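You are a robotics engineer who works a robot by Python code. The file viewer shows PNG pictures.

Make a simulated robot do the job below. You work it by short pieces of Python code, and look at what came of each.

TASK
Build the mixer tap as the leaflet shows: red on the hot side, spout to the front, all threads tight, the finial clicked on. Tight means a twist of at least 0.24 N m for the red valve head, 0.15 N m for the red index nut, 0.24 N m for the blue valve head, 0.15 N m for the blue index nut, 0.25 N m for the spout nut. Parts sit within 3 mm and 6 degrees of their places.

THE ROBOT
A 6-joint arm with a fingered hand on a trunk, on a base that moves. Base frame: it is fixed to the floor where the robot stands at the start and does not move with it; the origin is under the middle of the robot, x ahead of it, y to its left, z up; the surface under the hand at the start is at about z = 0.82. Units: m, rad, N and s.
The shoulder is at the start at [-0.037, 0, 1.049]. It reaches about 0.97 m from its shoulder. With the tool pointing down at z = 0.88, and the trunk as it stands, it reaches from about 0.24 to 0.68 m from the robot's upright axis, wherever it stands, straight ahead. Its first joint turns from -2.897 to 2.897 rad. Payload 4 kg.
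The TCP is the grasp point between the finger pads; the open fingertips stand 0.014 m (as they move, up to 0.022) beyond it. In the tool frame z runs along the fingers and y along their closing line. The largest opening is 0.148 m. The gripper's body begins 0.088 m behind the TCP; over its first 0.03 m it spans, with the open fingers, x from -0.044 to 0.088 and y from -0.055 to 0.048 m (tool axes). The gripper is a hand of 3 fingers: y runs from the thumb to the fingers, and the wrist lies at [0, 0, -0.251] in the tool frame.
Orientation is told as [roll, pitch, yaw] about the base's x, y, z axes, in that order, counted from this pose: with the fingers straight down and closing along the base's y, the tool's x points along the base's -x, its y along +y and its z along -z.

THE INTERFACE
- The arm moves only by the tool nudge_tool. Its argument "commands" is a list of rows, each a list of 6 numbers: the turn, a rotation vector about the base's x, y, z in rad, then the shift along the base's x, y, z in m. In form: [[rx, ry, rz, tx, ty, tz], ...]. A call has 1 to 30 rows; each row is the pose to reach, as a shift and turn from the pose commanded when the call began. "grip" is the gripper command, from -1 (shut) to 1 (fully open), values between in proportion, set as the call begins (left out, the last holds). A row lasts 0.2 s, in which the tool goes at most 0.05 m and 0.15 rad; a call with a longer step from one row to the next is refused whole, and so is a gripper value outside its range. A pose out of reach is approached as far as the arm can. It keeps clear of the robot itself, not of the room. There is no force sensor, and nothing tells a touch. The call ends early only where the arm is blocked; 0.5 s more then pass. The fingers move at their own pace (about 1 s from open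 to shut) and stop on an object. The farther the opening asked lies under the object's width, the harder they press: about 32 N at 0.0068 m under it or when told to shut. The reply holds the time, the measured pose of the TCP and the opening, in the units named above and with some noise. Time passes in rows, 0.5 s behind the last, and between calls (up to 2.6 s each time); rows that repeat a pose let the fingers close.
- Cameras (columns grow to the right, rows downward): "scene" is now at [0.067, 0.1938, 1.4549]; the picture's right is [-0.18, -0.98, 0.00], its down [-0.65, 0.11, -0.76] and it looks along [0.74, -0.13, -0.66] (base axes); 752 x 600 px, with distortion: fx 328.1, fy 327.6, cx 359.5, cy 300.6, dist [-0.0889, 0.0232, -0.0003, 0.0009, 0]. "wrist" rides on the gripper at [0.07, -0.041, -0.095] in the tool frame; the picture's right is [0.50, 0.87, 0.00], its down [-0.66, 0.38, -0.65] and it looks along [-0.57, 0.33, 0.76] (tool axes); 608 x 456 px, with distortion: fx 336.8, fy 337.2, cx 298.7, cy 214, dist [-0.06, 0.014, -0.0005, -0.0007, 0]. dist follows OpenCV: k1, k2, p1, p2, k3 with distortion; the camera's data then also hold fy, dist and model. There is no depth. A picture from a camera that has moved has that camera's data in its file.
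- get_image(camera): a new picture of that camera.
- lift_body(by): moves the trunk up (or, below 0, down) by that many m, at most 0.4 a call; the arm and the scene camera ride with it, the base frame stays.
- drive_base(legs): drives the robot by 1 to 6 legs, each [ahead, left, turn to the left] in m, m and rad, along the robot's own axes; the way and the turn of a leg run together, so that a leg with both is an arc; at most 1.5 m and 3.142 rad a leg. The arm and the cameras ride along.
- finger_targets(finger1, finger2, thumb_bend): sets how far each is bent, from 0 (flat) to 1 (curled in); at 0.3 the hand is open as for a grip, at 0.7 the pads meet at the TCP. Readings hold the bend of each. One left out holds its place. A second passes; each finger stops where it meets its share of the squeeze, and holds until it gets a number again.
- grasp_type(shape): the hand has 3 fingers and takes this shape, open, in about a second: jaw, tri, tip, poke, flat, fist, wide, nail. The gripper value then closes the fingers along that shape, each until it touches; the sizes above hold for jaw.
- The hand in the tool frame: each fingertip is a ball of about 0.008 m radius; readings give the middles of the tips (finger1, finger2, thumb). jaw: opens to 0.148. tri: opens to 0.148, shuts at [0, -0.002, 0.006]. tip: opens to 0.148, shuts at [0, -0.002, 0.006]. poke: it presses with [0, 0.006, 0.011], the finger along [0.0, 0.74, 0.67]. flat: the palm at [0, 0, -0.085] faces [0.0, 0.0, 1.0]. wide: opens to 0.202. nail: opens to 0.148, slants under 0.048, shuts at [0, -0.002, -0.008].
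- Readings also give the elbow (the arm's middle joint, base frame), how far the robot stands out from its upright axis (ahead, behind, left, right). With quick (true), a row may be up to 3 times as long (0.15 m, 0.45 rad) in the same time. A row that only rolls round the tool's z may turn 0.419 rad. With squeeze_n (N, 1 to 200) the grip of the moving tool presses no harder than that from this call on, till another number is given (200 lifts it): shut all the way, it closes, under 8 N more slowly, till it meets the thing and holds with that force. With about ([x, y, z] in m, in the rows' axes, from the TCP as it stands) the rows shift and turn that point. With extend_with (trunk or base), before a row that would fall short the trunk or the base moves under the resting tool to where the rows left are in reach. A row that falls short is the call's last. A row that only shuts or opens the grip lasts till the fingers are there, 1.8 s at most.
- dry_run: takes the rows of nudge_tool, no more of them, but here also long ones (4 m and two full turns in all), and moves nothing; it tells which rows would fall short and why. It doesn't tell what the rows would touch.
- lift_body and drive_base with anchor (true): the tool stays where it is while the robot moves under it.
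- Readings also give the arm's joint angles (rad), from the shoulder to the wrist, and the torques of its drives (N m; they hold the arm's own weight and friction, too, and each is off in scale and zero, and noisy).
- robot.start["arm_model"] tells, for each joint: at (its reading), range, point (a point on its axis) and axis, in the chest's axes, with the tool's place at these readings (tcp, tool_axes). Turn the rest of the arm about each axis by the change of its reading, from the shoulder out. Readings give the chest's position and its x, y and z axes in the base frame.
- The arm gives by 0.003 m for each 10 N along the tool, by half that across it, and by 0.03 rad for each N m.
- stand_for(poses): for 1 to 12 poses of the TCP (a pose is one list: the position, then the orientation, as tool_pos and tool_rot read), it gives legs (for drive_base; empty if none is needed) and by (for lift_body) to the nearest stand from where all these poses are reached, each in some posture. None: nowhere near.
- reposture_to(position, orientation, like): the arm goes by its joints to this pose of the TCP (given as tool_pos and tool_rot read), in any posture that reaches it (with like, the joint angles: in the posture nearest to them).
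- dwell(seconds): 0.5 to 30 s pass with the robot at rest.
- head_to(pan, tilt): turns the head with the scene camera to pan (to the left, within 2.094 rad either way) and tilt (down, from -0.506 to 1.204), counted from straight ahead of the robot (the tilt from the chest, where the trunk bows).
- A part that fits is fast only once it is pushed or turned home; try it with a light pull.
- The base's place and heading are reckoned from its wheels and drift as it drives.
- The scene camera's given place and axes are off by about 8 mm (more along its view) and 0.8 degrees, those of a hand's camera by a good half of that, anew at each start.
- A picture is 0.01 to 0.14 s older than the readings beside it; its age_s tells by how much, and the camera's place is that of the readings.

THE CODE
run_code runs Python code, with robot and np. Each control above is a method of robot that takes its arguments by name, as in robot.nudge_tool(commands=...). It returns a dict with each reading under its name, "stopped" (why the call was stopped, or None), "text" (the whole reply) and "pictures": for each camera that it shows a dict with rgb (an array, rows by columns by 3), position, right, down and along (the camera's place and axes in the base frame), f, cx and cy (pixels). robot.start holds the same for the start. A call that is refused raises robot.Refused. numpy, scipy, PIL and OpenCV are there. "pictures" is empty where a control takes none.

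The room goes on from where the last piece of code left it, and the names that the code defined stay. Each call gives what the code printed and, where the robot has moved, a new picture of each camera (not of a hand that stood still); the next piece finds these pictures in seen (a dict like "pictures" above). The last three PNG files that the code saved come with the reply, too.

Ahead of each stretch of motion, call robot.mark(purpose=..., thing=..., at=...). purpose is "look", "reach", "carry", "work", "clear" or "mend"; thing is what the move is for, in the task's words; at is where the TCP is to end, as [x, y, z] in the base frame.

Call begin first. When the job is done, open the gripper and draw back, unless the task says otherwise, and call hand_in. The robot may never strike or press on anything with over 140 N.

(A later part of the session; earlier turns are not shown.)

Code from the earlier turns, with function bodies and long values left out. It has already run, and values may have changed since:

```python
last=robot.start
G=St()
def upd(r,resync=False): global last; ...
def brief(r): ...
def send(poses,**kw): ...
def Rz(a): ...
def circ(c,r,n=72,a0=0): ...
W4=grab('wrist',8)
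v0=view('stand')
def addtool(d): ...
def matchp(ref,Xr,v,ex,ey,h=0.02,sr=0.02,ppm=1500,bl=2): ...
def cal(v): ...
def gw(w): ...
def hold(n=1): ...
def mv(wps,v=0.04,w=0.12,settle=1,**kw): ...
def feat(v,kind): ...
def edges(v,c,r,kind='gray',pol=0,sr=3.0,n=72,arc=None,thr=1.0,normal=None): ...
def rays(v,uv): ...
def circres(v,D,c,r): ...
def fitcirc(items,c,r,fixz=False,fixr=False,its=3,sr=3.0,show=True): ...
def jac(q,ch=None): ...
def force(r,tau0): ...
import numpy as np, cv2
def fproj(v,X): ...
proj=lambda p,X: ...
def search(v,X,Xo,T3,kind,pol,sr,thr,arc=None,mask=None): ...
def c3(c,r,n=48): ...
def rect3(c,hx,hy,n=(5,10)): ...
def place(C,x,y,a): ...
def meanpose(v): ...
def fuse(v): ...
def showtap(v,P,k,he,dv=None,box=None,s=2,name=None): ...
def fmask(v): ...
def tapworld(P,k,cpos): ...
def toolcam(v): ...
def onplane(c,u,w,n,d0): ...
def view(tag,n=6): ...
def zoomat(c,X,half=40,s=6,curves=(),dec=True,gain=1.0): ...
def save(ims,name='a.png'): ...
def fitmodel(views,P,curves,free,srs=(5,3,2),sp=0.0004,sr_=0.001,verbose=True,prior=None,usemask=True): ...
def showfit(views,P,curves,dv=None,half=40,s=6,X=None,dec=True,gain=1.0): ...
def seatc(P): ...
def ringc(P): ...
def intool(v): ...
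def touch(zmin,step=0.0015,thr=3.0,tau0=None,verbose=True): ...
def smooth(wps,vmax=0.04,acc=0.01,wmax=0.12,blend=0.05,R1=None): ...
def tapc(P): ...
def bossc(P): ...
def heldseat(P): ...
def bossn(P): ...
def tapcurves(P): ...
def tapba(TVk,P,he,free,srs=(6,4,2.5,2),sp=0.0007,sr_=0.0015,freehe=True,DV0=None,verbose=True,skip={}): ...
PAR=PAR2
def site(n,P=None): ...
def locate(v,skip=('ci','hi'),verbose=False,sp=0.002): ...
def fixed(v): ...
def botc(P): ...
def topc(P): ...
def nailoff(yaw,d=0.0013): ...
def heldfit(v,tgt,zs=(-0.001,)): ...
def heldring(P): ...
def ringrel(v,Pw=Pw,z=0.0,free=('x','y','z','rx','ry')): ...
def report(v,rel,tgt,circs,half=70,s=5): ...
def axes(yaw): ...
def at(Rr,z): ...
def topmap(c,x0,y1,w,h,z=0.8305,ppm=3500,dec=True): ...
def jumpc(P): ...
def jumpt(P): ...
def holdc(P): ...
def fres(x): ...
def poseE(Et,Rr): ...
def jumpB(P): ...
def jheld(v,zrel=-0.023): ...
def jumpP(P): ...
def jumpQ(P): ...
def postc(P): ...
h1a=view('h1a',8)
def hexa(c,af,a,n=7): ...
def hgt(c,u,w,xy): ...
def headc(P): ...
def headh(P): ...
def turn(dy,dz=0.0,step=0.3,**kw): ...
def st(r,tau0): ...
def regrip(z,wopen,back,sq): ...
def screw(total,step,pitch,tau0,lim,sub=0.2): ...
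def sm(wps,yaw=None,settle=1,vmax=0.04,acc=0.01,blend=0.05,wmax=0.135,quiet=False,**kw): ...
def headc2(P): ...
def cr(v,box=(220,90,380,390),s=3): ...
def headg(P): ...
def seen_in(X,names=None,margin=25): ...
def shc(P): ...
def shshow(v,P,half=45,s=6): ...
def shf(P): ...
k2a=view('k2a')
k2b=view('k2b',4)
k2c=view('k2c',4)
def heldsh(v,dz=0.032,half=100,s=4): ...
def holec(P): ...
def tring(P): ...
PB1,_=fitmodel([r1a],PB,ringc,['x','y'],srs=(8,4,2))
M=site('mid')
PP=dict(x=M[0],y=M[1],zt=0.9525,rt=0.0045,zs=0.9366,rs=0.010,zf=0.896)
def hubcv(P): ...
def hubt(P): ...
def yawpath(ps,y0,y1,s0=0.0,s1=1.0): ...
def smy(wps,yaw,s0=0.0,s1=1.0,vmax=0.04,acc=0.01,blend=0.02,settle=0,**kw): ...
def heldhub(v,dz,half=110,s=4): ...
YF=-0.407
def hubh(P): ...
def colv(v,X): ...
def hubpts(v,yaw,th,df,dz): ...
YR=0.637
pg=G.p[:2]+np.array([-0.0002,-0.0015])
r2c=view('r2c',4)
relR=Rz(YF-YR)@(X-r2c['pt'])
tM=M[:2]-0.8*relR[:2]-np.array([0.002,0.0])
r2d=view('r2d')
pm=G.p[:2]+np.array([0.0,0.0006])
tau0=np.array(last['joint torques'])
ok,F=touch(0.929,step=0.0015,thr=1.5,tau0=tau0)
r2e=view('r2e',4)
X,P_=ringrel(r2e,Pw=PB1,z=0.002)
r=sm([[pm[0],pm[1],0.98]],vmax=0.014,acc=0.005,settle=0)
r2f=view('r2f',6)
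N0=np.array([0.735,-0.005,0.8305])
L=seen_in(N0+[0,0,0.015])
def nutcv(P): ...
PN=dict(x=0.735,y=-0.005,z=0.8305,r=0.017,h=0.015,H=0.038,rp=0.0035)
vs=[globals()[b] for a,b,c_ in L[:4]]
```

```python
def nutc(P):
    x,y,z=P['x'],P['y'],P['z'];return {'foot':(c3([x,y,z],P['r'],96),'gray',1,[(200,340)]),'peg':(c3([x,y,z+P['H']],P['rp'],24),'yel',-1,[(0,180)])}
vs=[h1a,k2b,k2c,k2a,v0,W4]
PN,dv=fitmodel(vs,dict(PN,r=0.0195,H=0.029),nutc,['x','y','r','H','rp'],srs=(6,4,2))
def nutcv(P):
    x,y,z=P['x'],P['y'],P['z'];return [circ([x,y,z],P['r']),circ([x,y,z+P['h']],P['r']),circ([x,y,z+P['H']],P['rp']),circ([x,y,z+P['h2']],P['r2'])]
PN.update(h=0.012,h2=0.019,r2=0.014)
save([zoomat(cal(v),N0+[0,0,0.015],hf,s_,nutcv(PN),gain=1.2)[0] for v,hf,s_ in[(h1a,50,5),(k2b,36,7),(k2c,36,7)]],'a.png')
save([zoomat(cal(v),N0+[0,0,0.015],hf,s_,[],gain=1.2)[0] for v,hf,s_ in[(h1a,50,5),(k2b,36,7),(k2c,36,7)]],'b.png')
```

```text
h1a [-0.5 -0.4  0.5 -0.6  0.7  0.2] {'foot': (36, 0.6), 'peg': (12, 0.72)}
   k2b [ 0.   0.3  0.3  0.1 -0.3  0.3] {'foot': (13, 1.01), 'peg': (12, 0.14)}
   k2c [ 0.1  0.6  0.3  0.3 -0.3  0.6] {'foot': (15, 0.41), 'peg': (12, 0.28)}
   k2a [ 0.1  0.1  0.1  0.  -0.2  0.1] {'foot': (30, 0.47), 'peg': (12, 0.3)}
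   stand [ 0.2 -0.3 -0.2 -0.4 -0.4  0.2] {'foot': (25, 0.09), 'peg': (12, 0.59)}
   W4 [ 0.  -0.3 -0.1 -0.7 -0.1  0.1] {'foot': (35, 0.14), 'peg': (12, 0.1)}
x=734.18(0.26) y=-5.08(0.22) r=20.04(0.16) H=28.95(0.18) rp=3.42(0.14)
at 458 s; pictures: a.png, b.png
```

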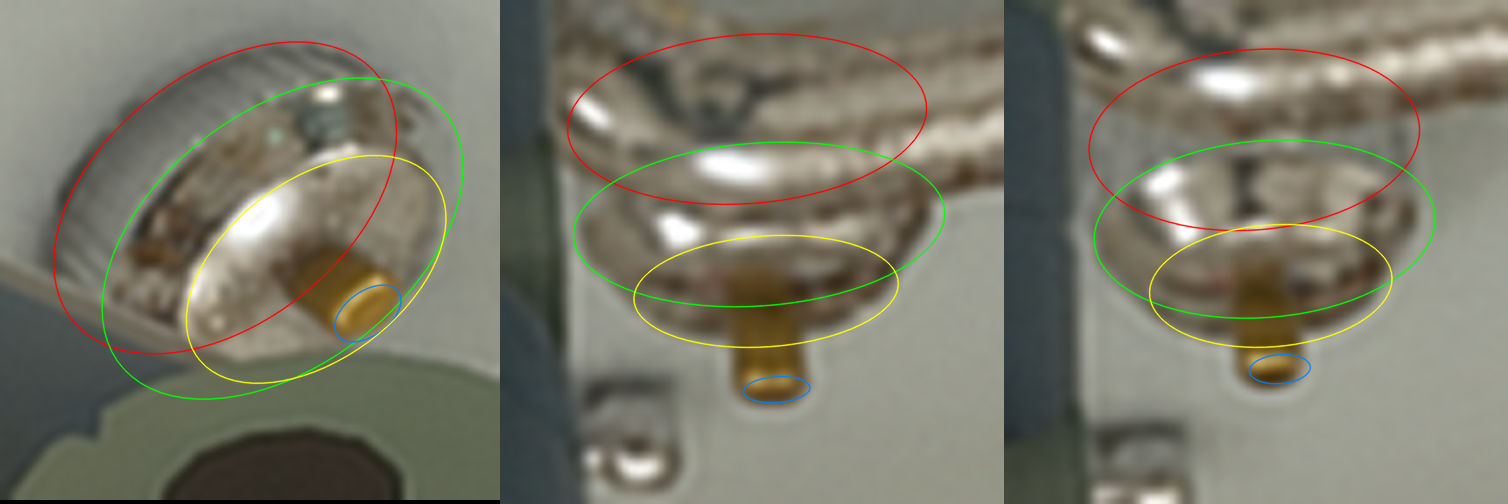

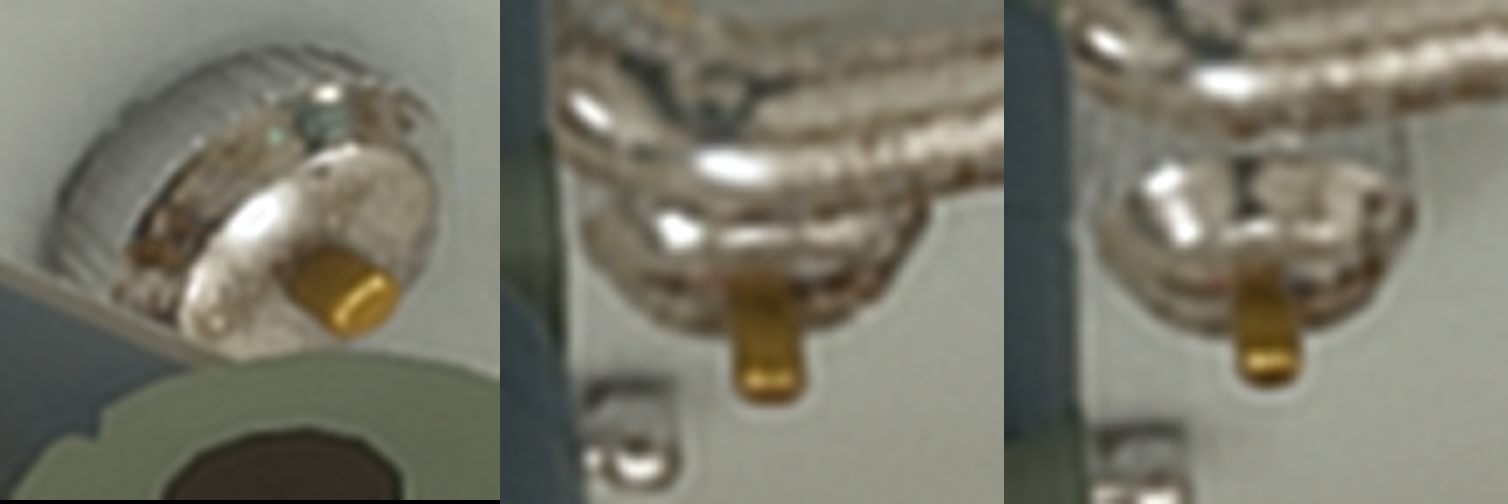

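```python
YN=1.0;t1=np.array([PN['x'],PN['y']])-np.array([0.0015,-0.0005])
robot.mark(purpose='reach',thing='spout nut',at=[float(t1[0]),float(t1[1]),0.8445])
r=smy([[G.p[0]-0.01,G.p[1]-0.001,0.99],[G.p[0]-0.13,G.p[1]-0.03,0.99],[t1[0]+0.025,t1[1]+0.015,0.94],[t1[0],t1[1],0.91]],YN,s0=0.15,blend=0.015)
r=robot.grasp_type(shape='jaw');upd(r)
r=sm([[t1[0],t1[1],0.878]],vmax=0.007,acc=0.003,grip=gw(0.052),settle=1)
na=view('na')
PN_,_=fitmodel([na],dict(PN,r=0.0195,rp=0.0036),nutc,['x','y','r','H'],srs=(7,4,2));print(na['pt'],G.p)
save([zoomat(cal(na),N0+[0,0,0.012],80,5,nutcv(PN_),gain=1.2)[0],zoomat(cal(na),N0+[0,0,0.012],80,5,[],gain=1.2)[0]])
```

```text
16 0.0372 p [ 0.7349 -0.0048  0.9104] rpy [-0.004 -0.002  1.005] w 0.0417 q [-0.22  0.52  0.    2.11 -0.04  0.44 -0.63] stop None t 461.5
8 p [ 0.7346 -0.0052  0.8777] rpy [-0.004 -0.001  1.   ] w 0.0551 q [-0.22  0.61  0.    2.11 -0.05  0.36 -0.62] stop None t 464.5
   na  {'foot': (19, 0.52), 'peg': (12, 0.04)}
x=735.51(0.08) y=-6.07(0.38) r=21.01(0.30) H=28.75(0.61)
[ 0.7349 -0.0054  0.8779] [ 0.7327 -0.0046  0.878 ]
at 464 s; pictures: scene, wrist, a.png
```

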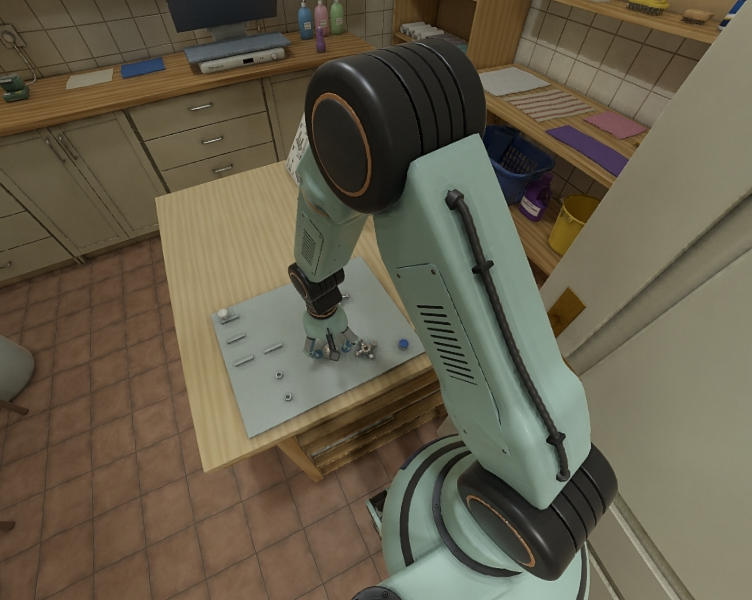

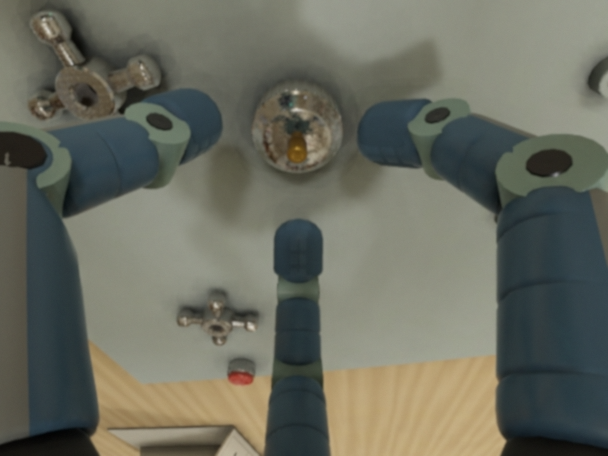

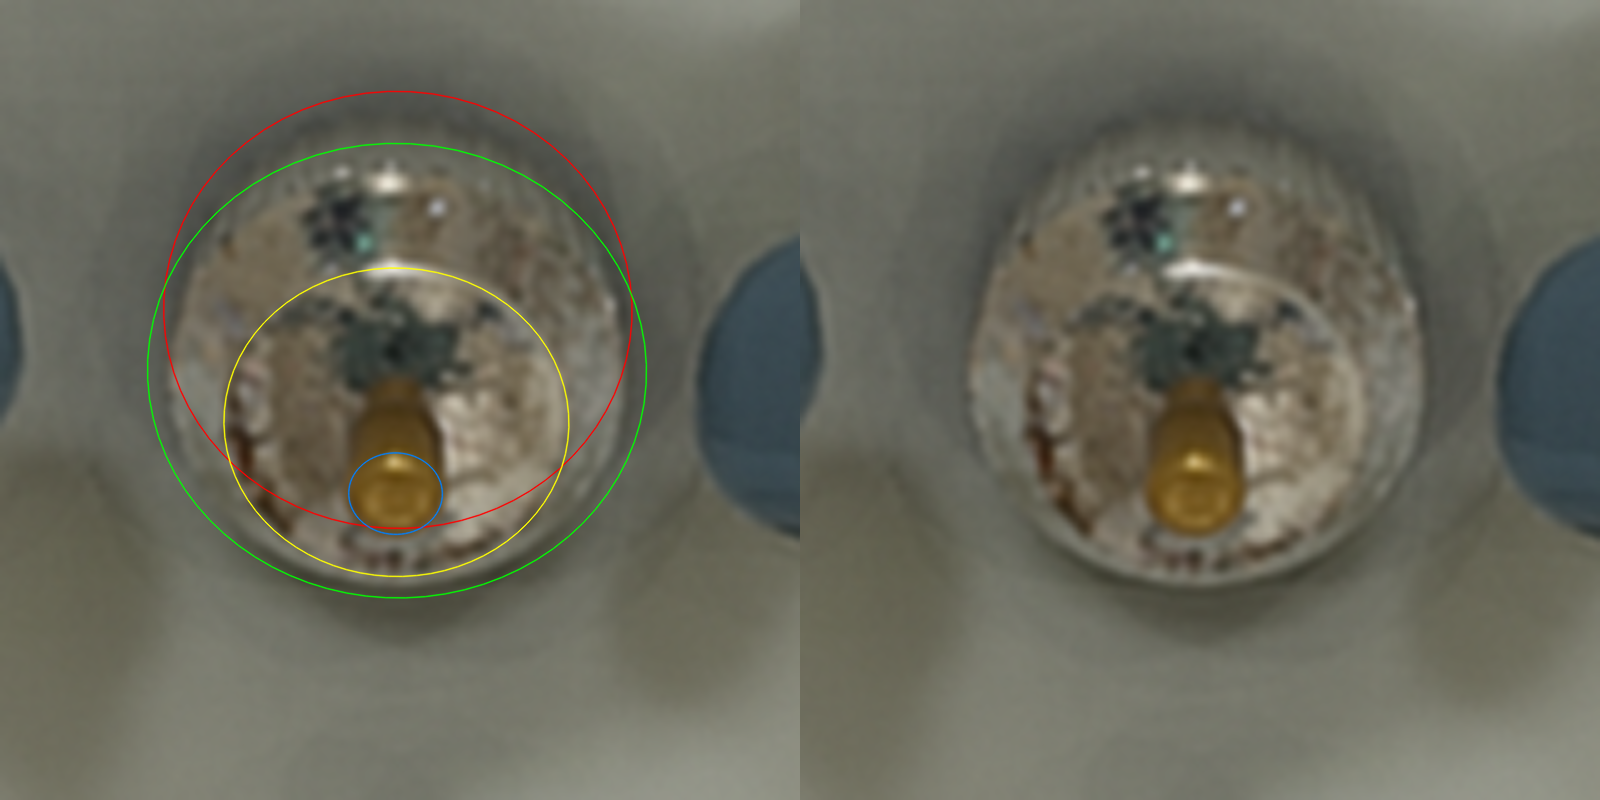

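```python
pg=G.p[:2]+np.array([0.0005,-0.0002])
r=sm([[pg[0],pg[1],0.8445]],vmax=0.012,acc=0.006,settle=1);print(r['fingertips'])
r=send(hold(2),grip=-1,squeeze_n=20);print(brief(r),r['fingertips'])
nb=view('nb',4)
robot.mark(purpose='carry',thing='spout nut',at=[1.0842,0.1785,0.957])
r=sm([[pg[0],pg[1],0.87]],vmax=0.009,acc=0.004,settle=0);print(r['fingertips'])
nc=view('nc',4);print(nb['pt'],nc['pt'])
dzN=nb['pt'][2]-0.8305;PN.update(r=0.019,rp=0.0036,H=0.0288,r2=0.0135)
def heldnut(v,dz,half=80,s=5):
    P=dict(PN,x=v['pt'][0],y=v['pt'][1],z=v['pt'][2]-dz);return zoomat(cal(v),v['pt'],half,s,nutcv(P),gain=1.2)[0]
save([heldnut(nb,dzN),heldnut(nc,dzN)])
```

```text
6 p [ 0.7361 -0.0057  0.8451] rpy [-0.004  0.001  1.   ] w 0.0506 q [-0.21  0.69  0.    2.09 -0.06  0.3  -0.61] stop None t 465.8
[[0.0291, 0.0169, 0.0062], [-0.0303, 0.0167, 0.0064], [-0.0003, -0.0335, 0.0066]]
p [ 0.7352 -0.005   0.8433] rpy [-0.004 -0.001  1.   ] w 0.0307 q [-0.21  0.69  0.    2.09 -0.06  0.29 -0.61] stop None t 467.4 [[0.0203, 0.0123, 0.0046], [-0.0186, 0.0119, 0.0056], [0.0003, -0.0218, 0.0064]]
6 p [ 0.7355 -0.005   0.8704] rpy [-0.004 -0.001  1.   ] w 0.0307 q [-0.21  0.62  0.    2.11 -0.05  0.35 -0.62] stop None t 469.0
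[[0.0203, 0.0123, 0.0046], [-0.0205, 0.0123, 0.0051], [0.0003, -0.0218, 0.0064]]
[ 0.7349 -0.0048  0.8441] [ 0.7359 -0.0048  0.8705]
at 469 s; pictures: scene, wrist, a.png
```

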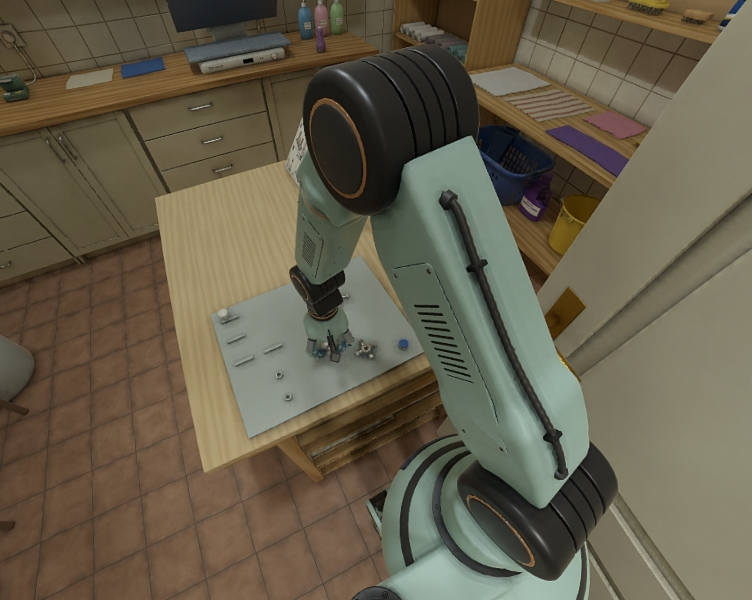

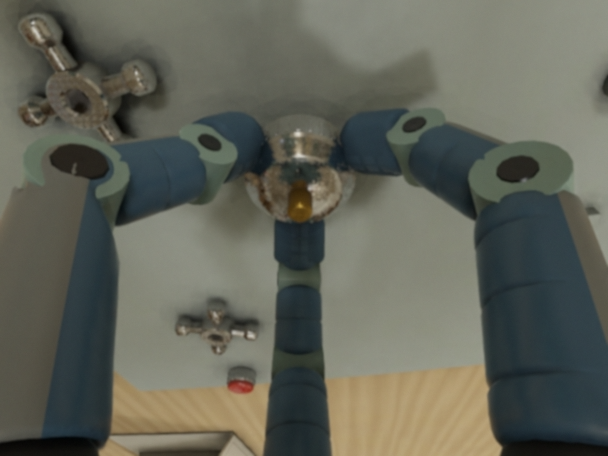

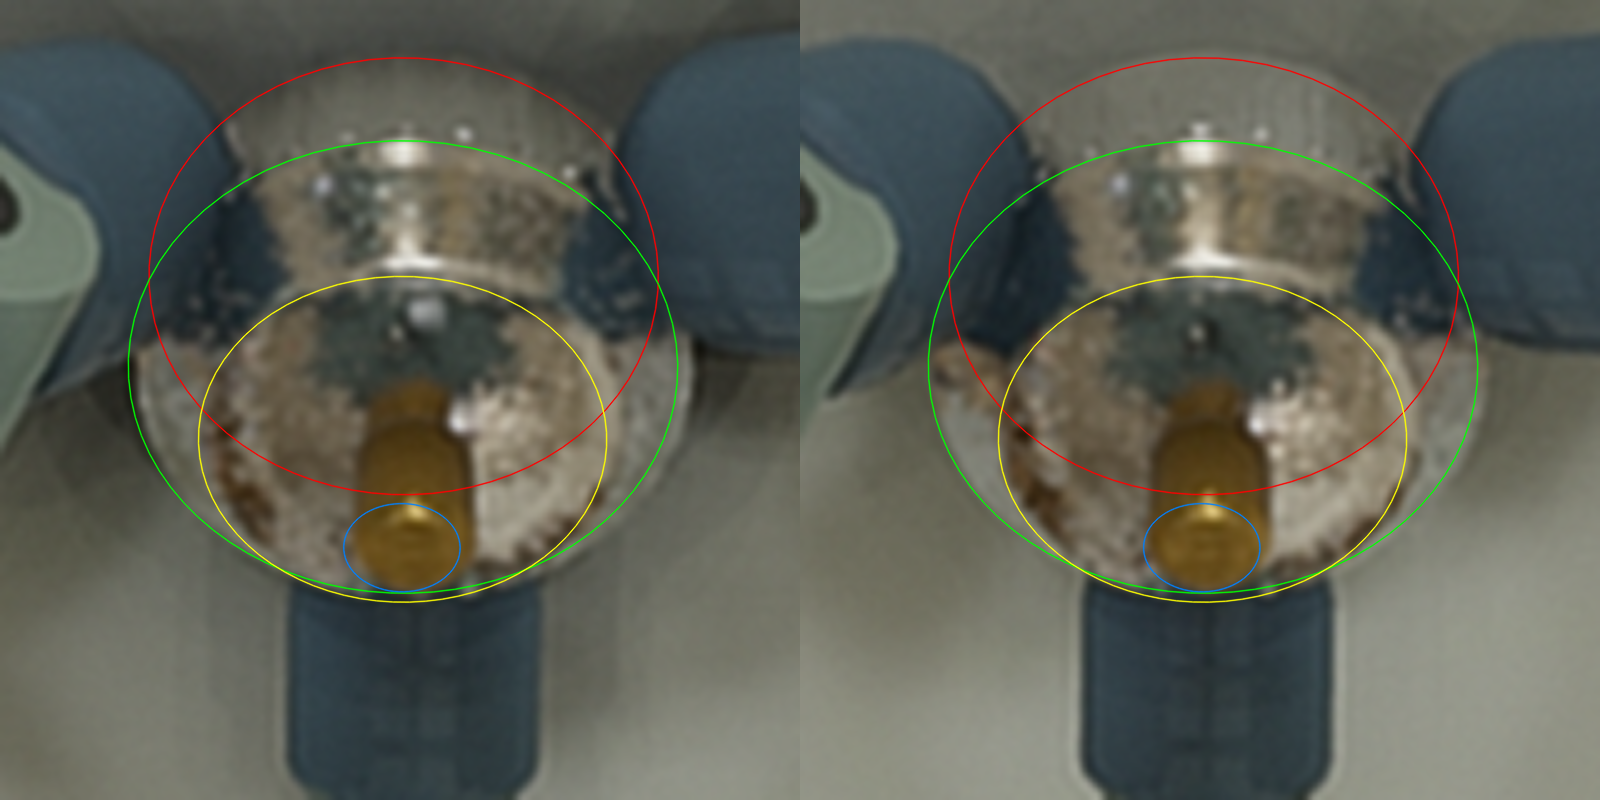

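```python
YQ=2.4;rt,fw=axes(YQ);offN=0.0005*rt
tM=M[:2]-offN[:2]-np.array([0.0021,0.0003])
r=smy([[pg[0]+0.002,pg[1]+0.001,0.92],[0.83,0.045,0.995],[tM[0]-0.03,tM[1]-0.008,0.995],[tM[0],tM[1],0.992],[tM[0],tM[1],0.9705]],YQ,s0=0.05,s1=0.85,vmax=0.034,acc=0.007,blend=0.012,settle=1)
nd=view('nd');print(nd['pt'],G.p,locate(nd))
c=cal(nd);save([zoomat(c,np.r_[M[:2],0.94],110,4,[circ(np.r_[M[:2],0.9385],0.0188),circ(np.r_[M[:2],0.896],0.021),circ(np.r_[M[:2],0.9525],0.0045),circ(nd['pt']-[0,0,dzN],0.019)],gain=1.3)[0],heldnut(nd,dzN)])
```

```text
20 0.034 p [1.0844 0.178  0.9702] rpy [-0.003  0.004  2.402] w 0.0312 q [ 0.47  0.81  0.    1.3   0.03  0.98 -2.77] stop None t 473.5
[1.0849 0.1785 0.9698] [1.0822 0.1787 0.9705] [1.0841 0.1791 0.9704]
at 474 s; pictures: scene, wrist, a.png
```

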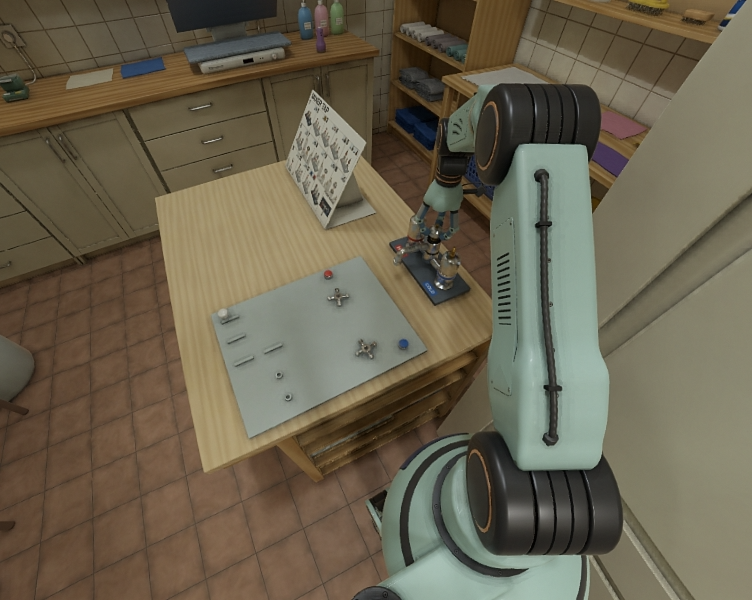

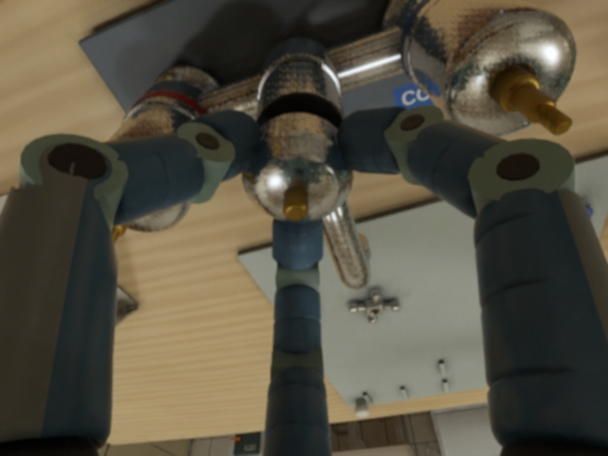

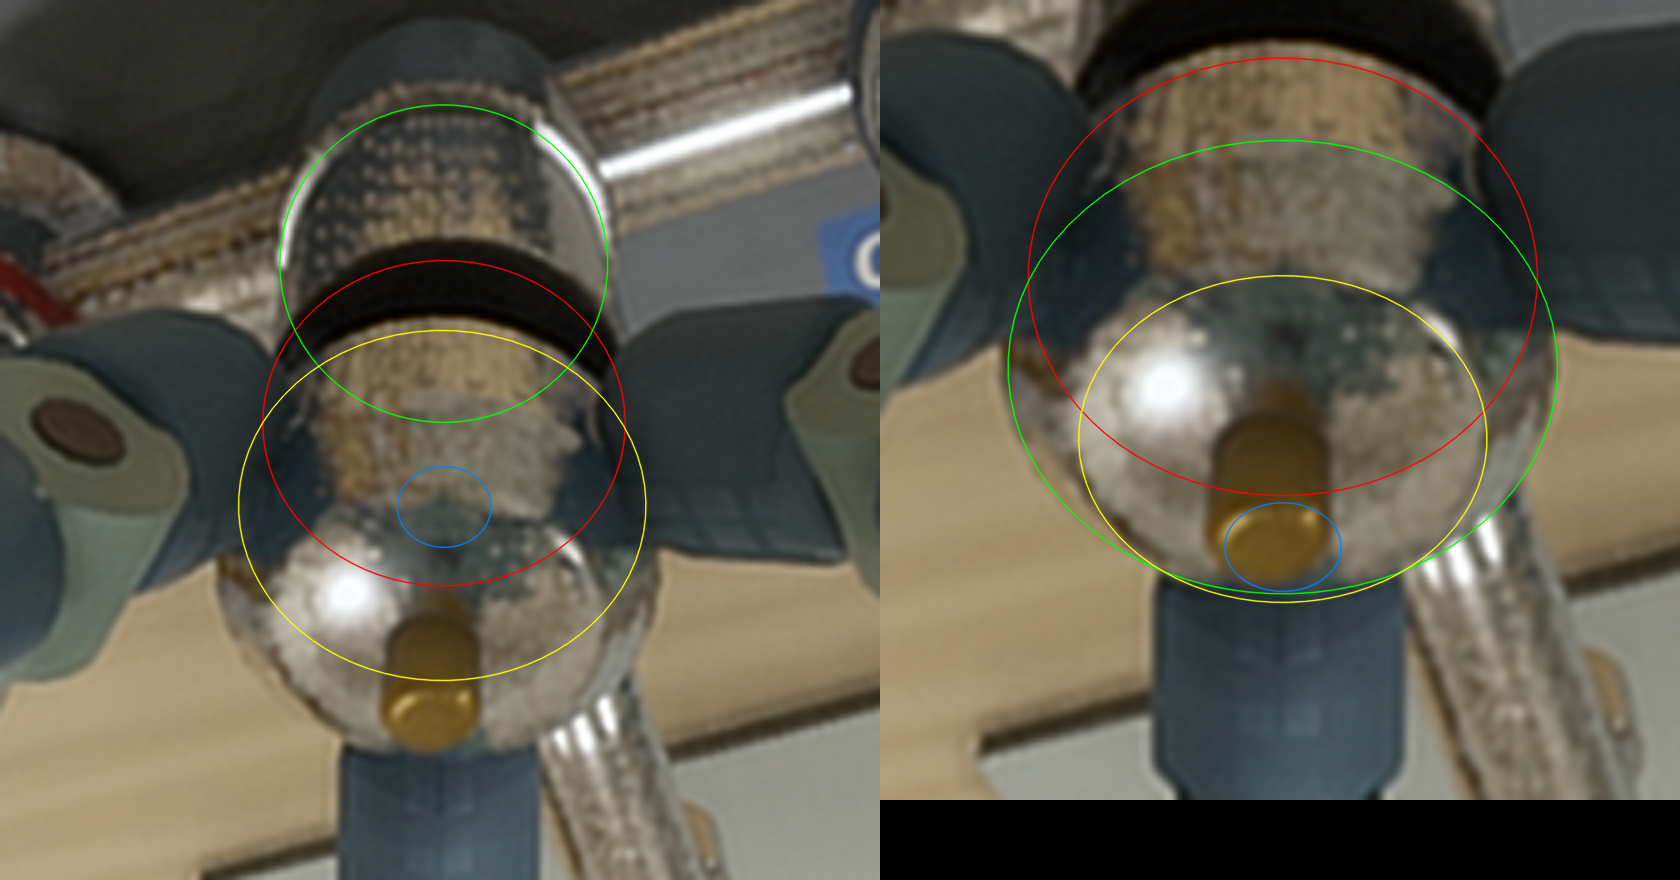

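```python
pN=G.p[:2]+np.array([-0.0006,-0.0004]);tau0=np.array(last['joint torques'])
r=send([(np.r_[pN,0.968],G.R),(np.r_[pN,0.965],G.R)]);print(r['tool_pos'],force(r,tau0))
ok,F=touch(0.950,step=0.002,thr=2.5,tau0=tau0)
ne=view('ne',4);print(ne['pt'])
c=cal(ne);save([zoomat(c,np.r_[M[:2],0.94],110,4,[],gain=1.3)[0],heldnut(ne,dzN)])
```

```text
[1.0827, 0.1789, 0.9644] [-0.0407  0.3577  0.388 ]
 z 0.963 [1.0836, 0.1781, 0.9615] [0.1 0.1 0.6] 0.0312
 z 0.961 [1.0834, 0.1765, 0.9604] [-0.4 -0.1  0.3] 0.0312
 z 0.959 [1.0828, 0.1779, 0.9583] [-0.5 -0.5  1.3] 0.0311
 z 0.957 [1.0829, 0.178, 0.958] [ 0.2  1.1 -4. ] 0.0311
[1.0842 0.1781 0.9583]
at 477 s; pictures: scene, wrist, a.png
```

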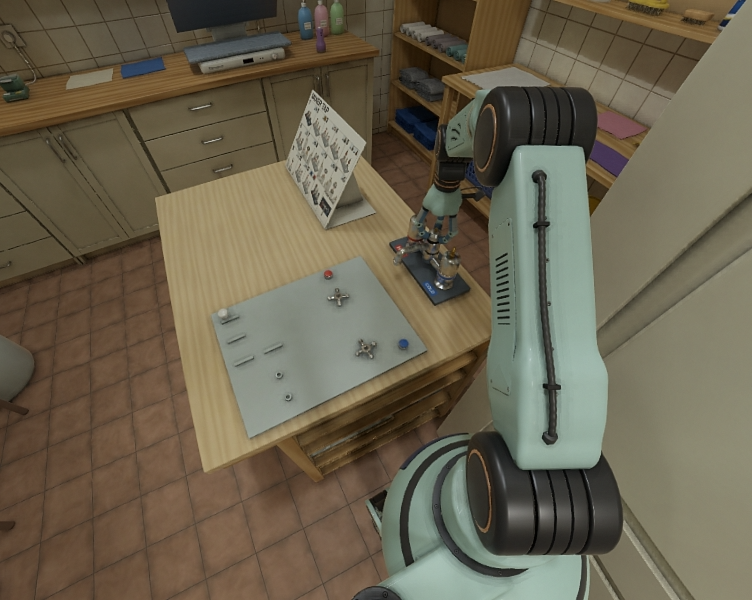

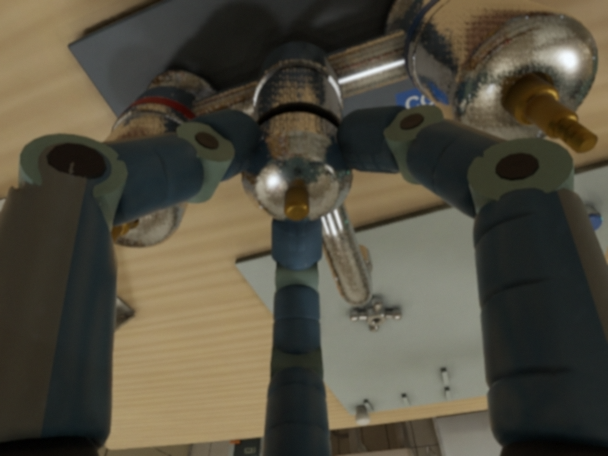

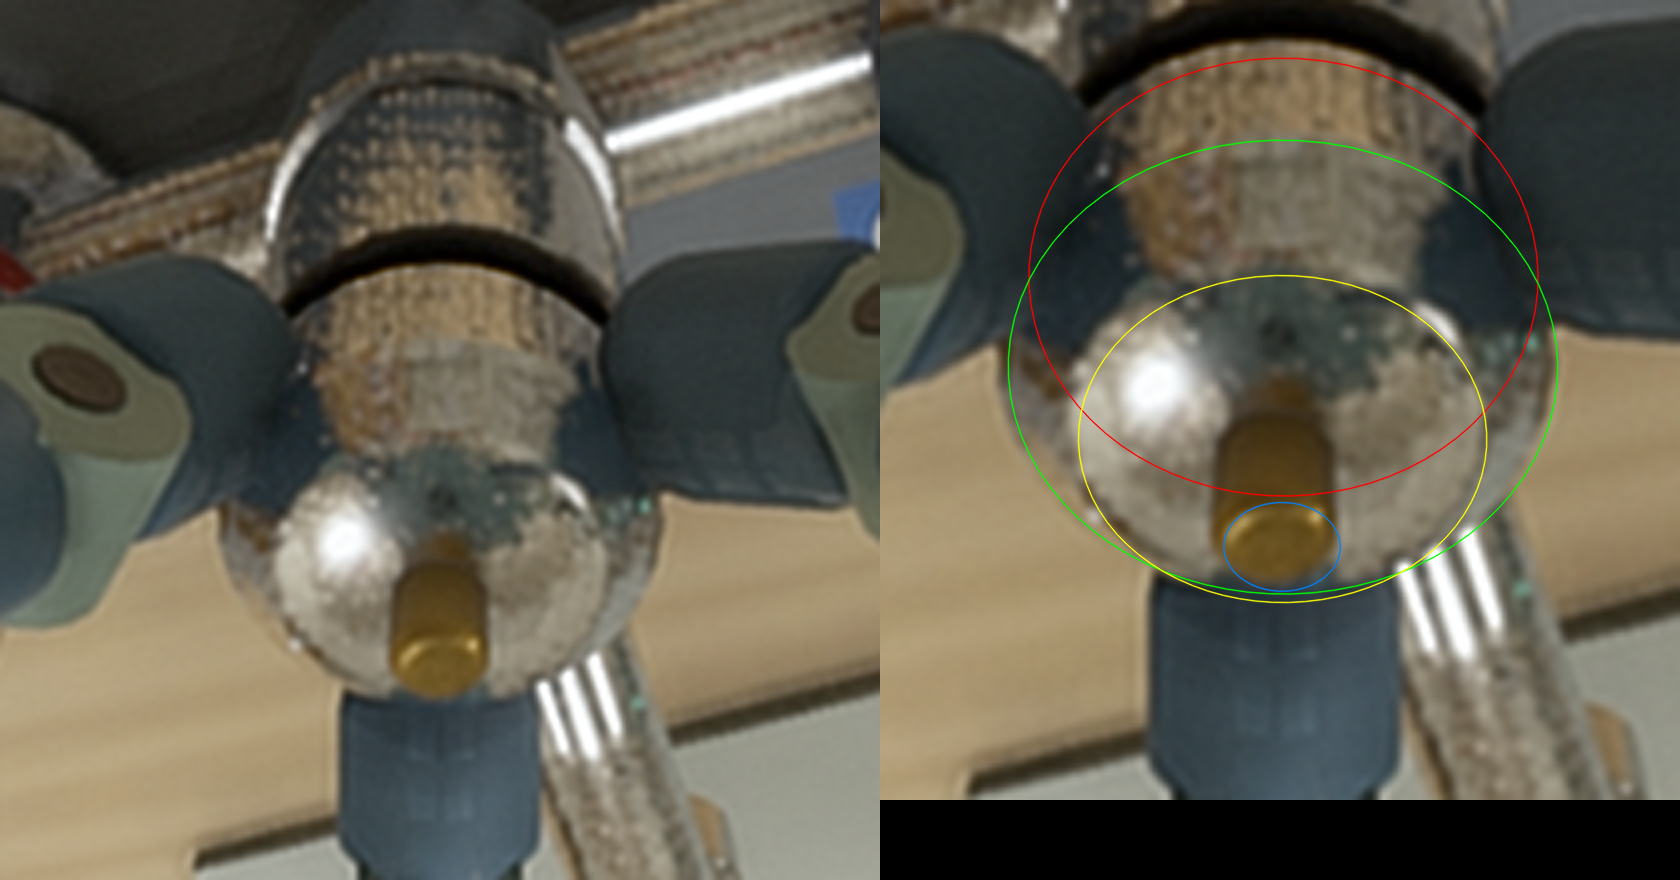

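```python
robot.mark(purpose='work',thing='spout nut',at=[float(pN[0]),float(pN[1]),0.952])
hit=screw(5.6,1.12,0.0017,tau0,0.3,sub=0.28);print(hit)
nf=view('nf',4);print(nf['pt'])
save([zoomat(cal(nf),np.r_[M[:2],0.94],110,4,[],gain=1.3)[0],heldnut(nf,dzN)])
```

```text
yaw 1.28 err -0.004 zc 0.9567 p [1.0835 0.1782 0.9587] F [-0.9 -2.2 -4.2] t7 0.09 w 0.0311 q7 -1.65
yaw 0.16 err 0.001 zc 0.9564 p [1.0845 0.1784 0.9588] F [-1.9 -2.9 -3.1] t7 0.02 w 0.0311 q7 -0.53
yaw -0.96 err -0.004 zc 0.9561 p [1.0847 0.1791 0.9582] F [-3.5 -0.9 -3.4] t7 0.10 w 0.0311 q7 0.59
yaw -2.08 err -0.003 zc 0.9558 p [1.085  0.1772 0.9572] F [-2.5  0.5 -3.1] t7 -0.01 w 0.0311 q7 1.70
yaw -3.20 err -0.002 zc 0.9555 p [1.0841 0.1774 0.957 ] F [-3.1  0.6 -3.4] t7 0.06 w 0.0311 q7 2.82
False
[1.0839 0.1779 0.957 ]
at 483 s; pictures: scene, wrist, a.png
```

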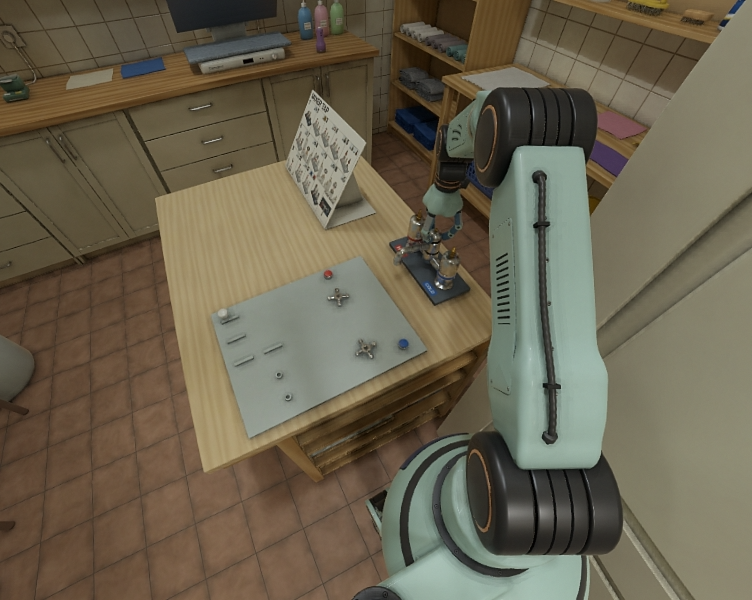

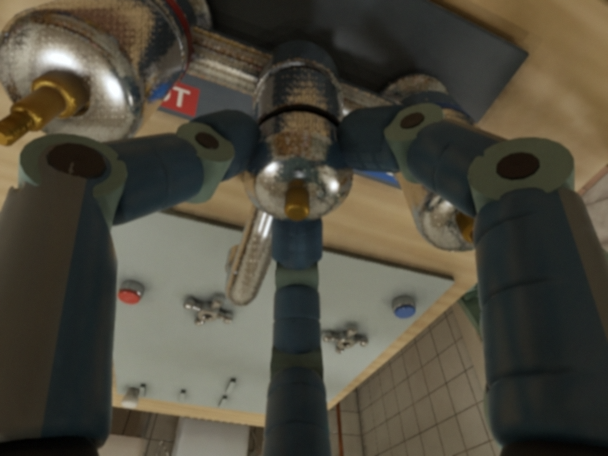

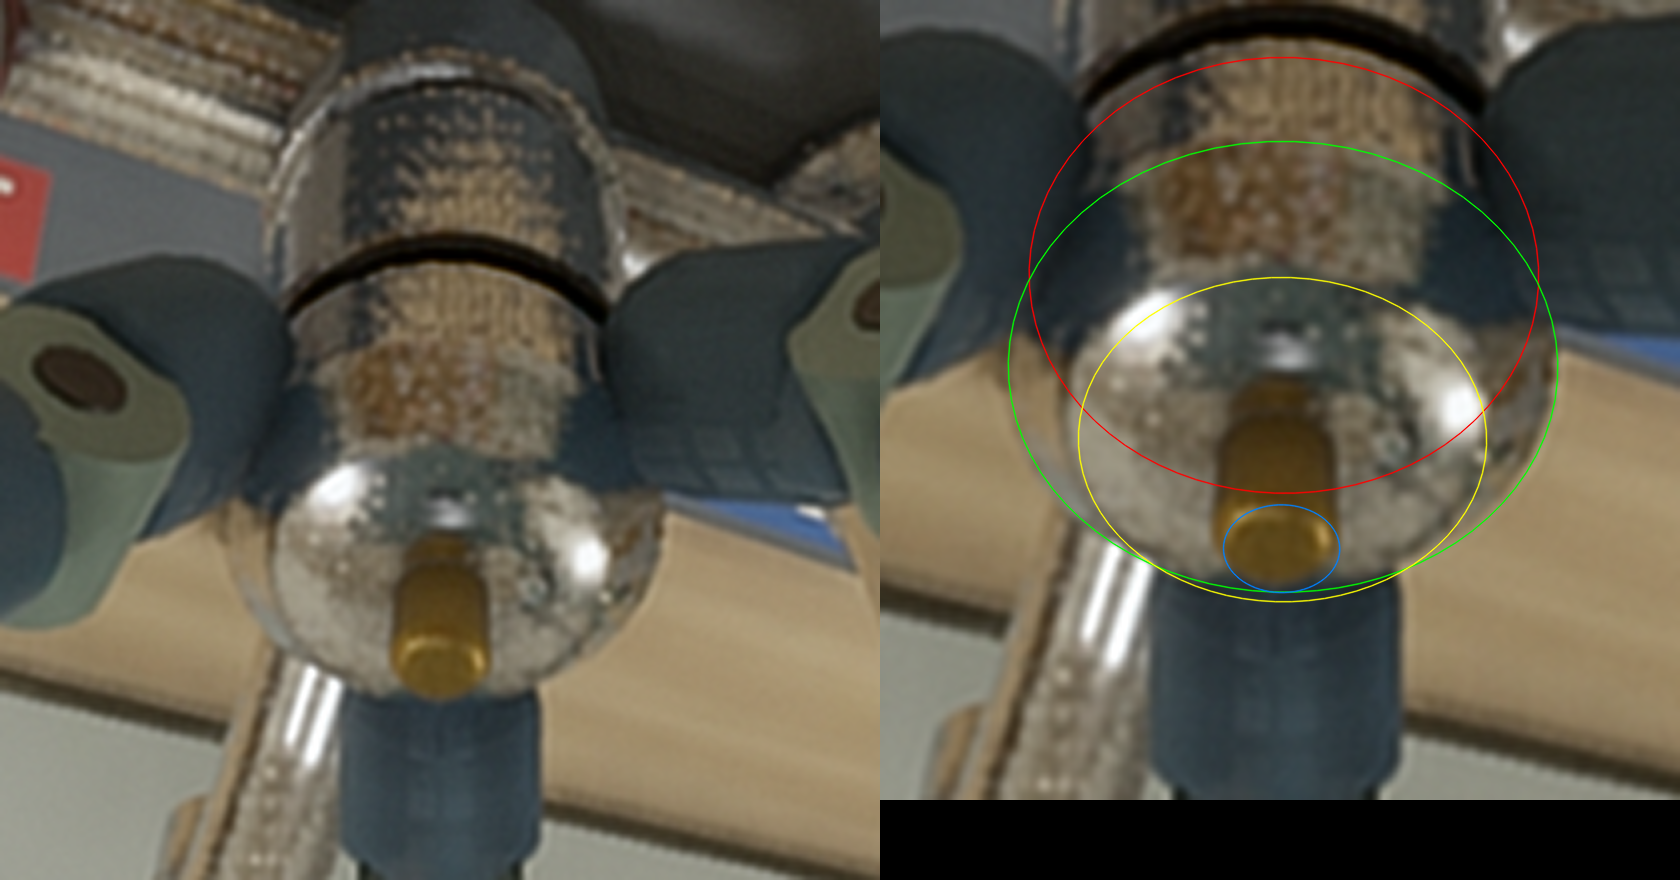

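```python
def spoutcv(ang,Mxy=None):
    Mxy=M[:2] if Mxy is None else Mxy
    u=np.array([np.cos(ang),np.sin(ang),0]);n=np.array([-u[1],u[0],0]);prof=[(0.02,0.017),(0.045,0.026),(0.092,0.036),(0.106,0.033),(0.112,0.022),(0.1124,0.0)]
    C=np.array([np.r_[Mxy,0.9]+u*a+[0,0,b] for a,b in prof]);return [C+n*0.008,C-n*0.008]
FR=PAR['a1']+np.pi
save([zoomat(cal(v),np.r_[M[:2]+0.085*np.array([np.cos(FR),np.sin(FR)]),0.93],70,5,spoutcv(FR),gain=1.2)[0] for v in(ne,nf)],'b.png')
G.p=G.p+np.array([0.0005,0.0002,0])
tau0=regrip(0.9555,0.046,5.6,25)
hit=screw(5.6,0.8,0.0018,tau0,0.22,sub=0.27);print(hit)
ng=view('ng',4);print(ng['pt'])
save([zoomat(cal(ng),np.r_[M[:2],0.94],110,4,[],gain=1.3)[0],zoomat(cal(ng),np.r_[M[:2]+0.085*np.array([np.cos(FR),np.sin(FR)]),0.93],70,5,spoutcv(FR),gain=1.2)[0]])
```

```text
open w 0.0465
shut p [1.084  0.178  0.9562] rpy [0.001 0.003 2.398] w 0.0319 q [ 0.47  0.83  0.    1.3   0.04  0.96 -2.77] stop None t 488.5 [[0.02, 0.0129, 0.0051], [-0.0187, 0.0124, 0.0048], [-0.0004, -0.0224, 0.0062]]
yaw 1.60 err 0.002 zc 0.9553 p [1.0838 0.1782 0.9558] F [-1.5 -3.4  0.6] t7 0.01 w 0.0319 q7 -1.97
yaw 0.80 err 0.002 zc 0.9550 p [1.0843 0.179  0.9554] F [-3.4 -2.9  0.7] t7 -0.02 w 0.0319 q7 -1.17
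yaw -0.00 err 0.006 zc 0.9548 p [1.0844 0.1796 0.9552] F [-1.9 -2.9  0.4] t7 -0.14 w 0.0319 q7 -0.38
yaw -0.80 err 0.000 zc 0.9546 p [1.0847 0.1795 0.955 ] F [-4.  -1.4  0.1] t7 -0.03 w 0.0320 q7 0.43
yaw -1.60 err 0.004 zc 0.9544 p [1.0848 0.1789 0.9539] F [-4.2 -1.4 -0. ] t7 -0.07 w 0.0320 q7 1.22
yaw -2.40 err 0.007 zc 0.9541 p [1.0845 0.1786 0.9538] F [-2.8  1.4  0.2] t7 -0.07 w 0.0320 q7 2.01
yaw -3.20 err -0.001 zc 0.9539 p [1.0838 0.1755 0.954 ] F [-2.7 -0.3  0.4] t7 -0.10 w 0.0324 q7 2.83
False
[1.0844 0.1769 0.9541]
at 495 s; pictures: scene, wrist, b.png, a.png
```

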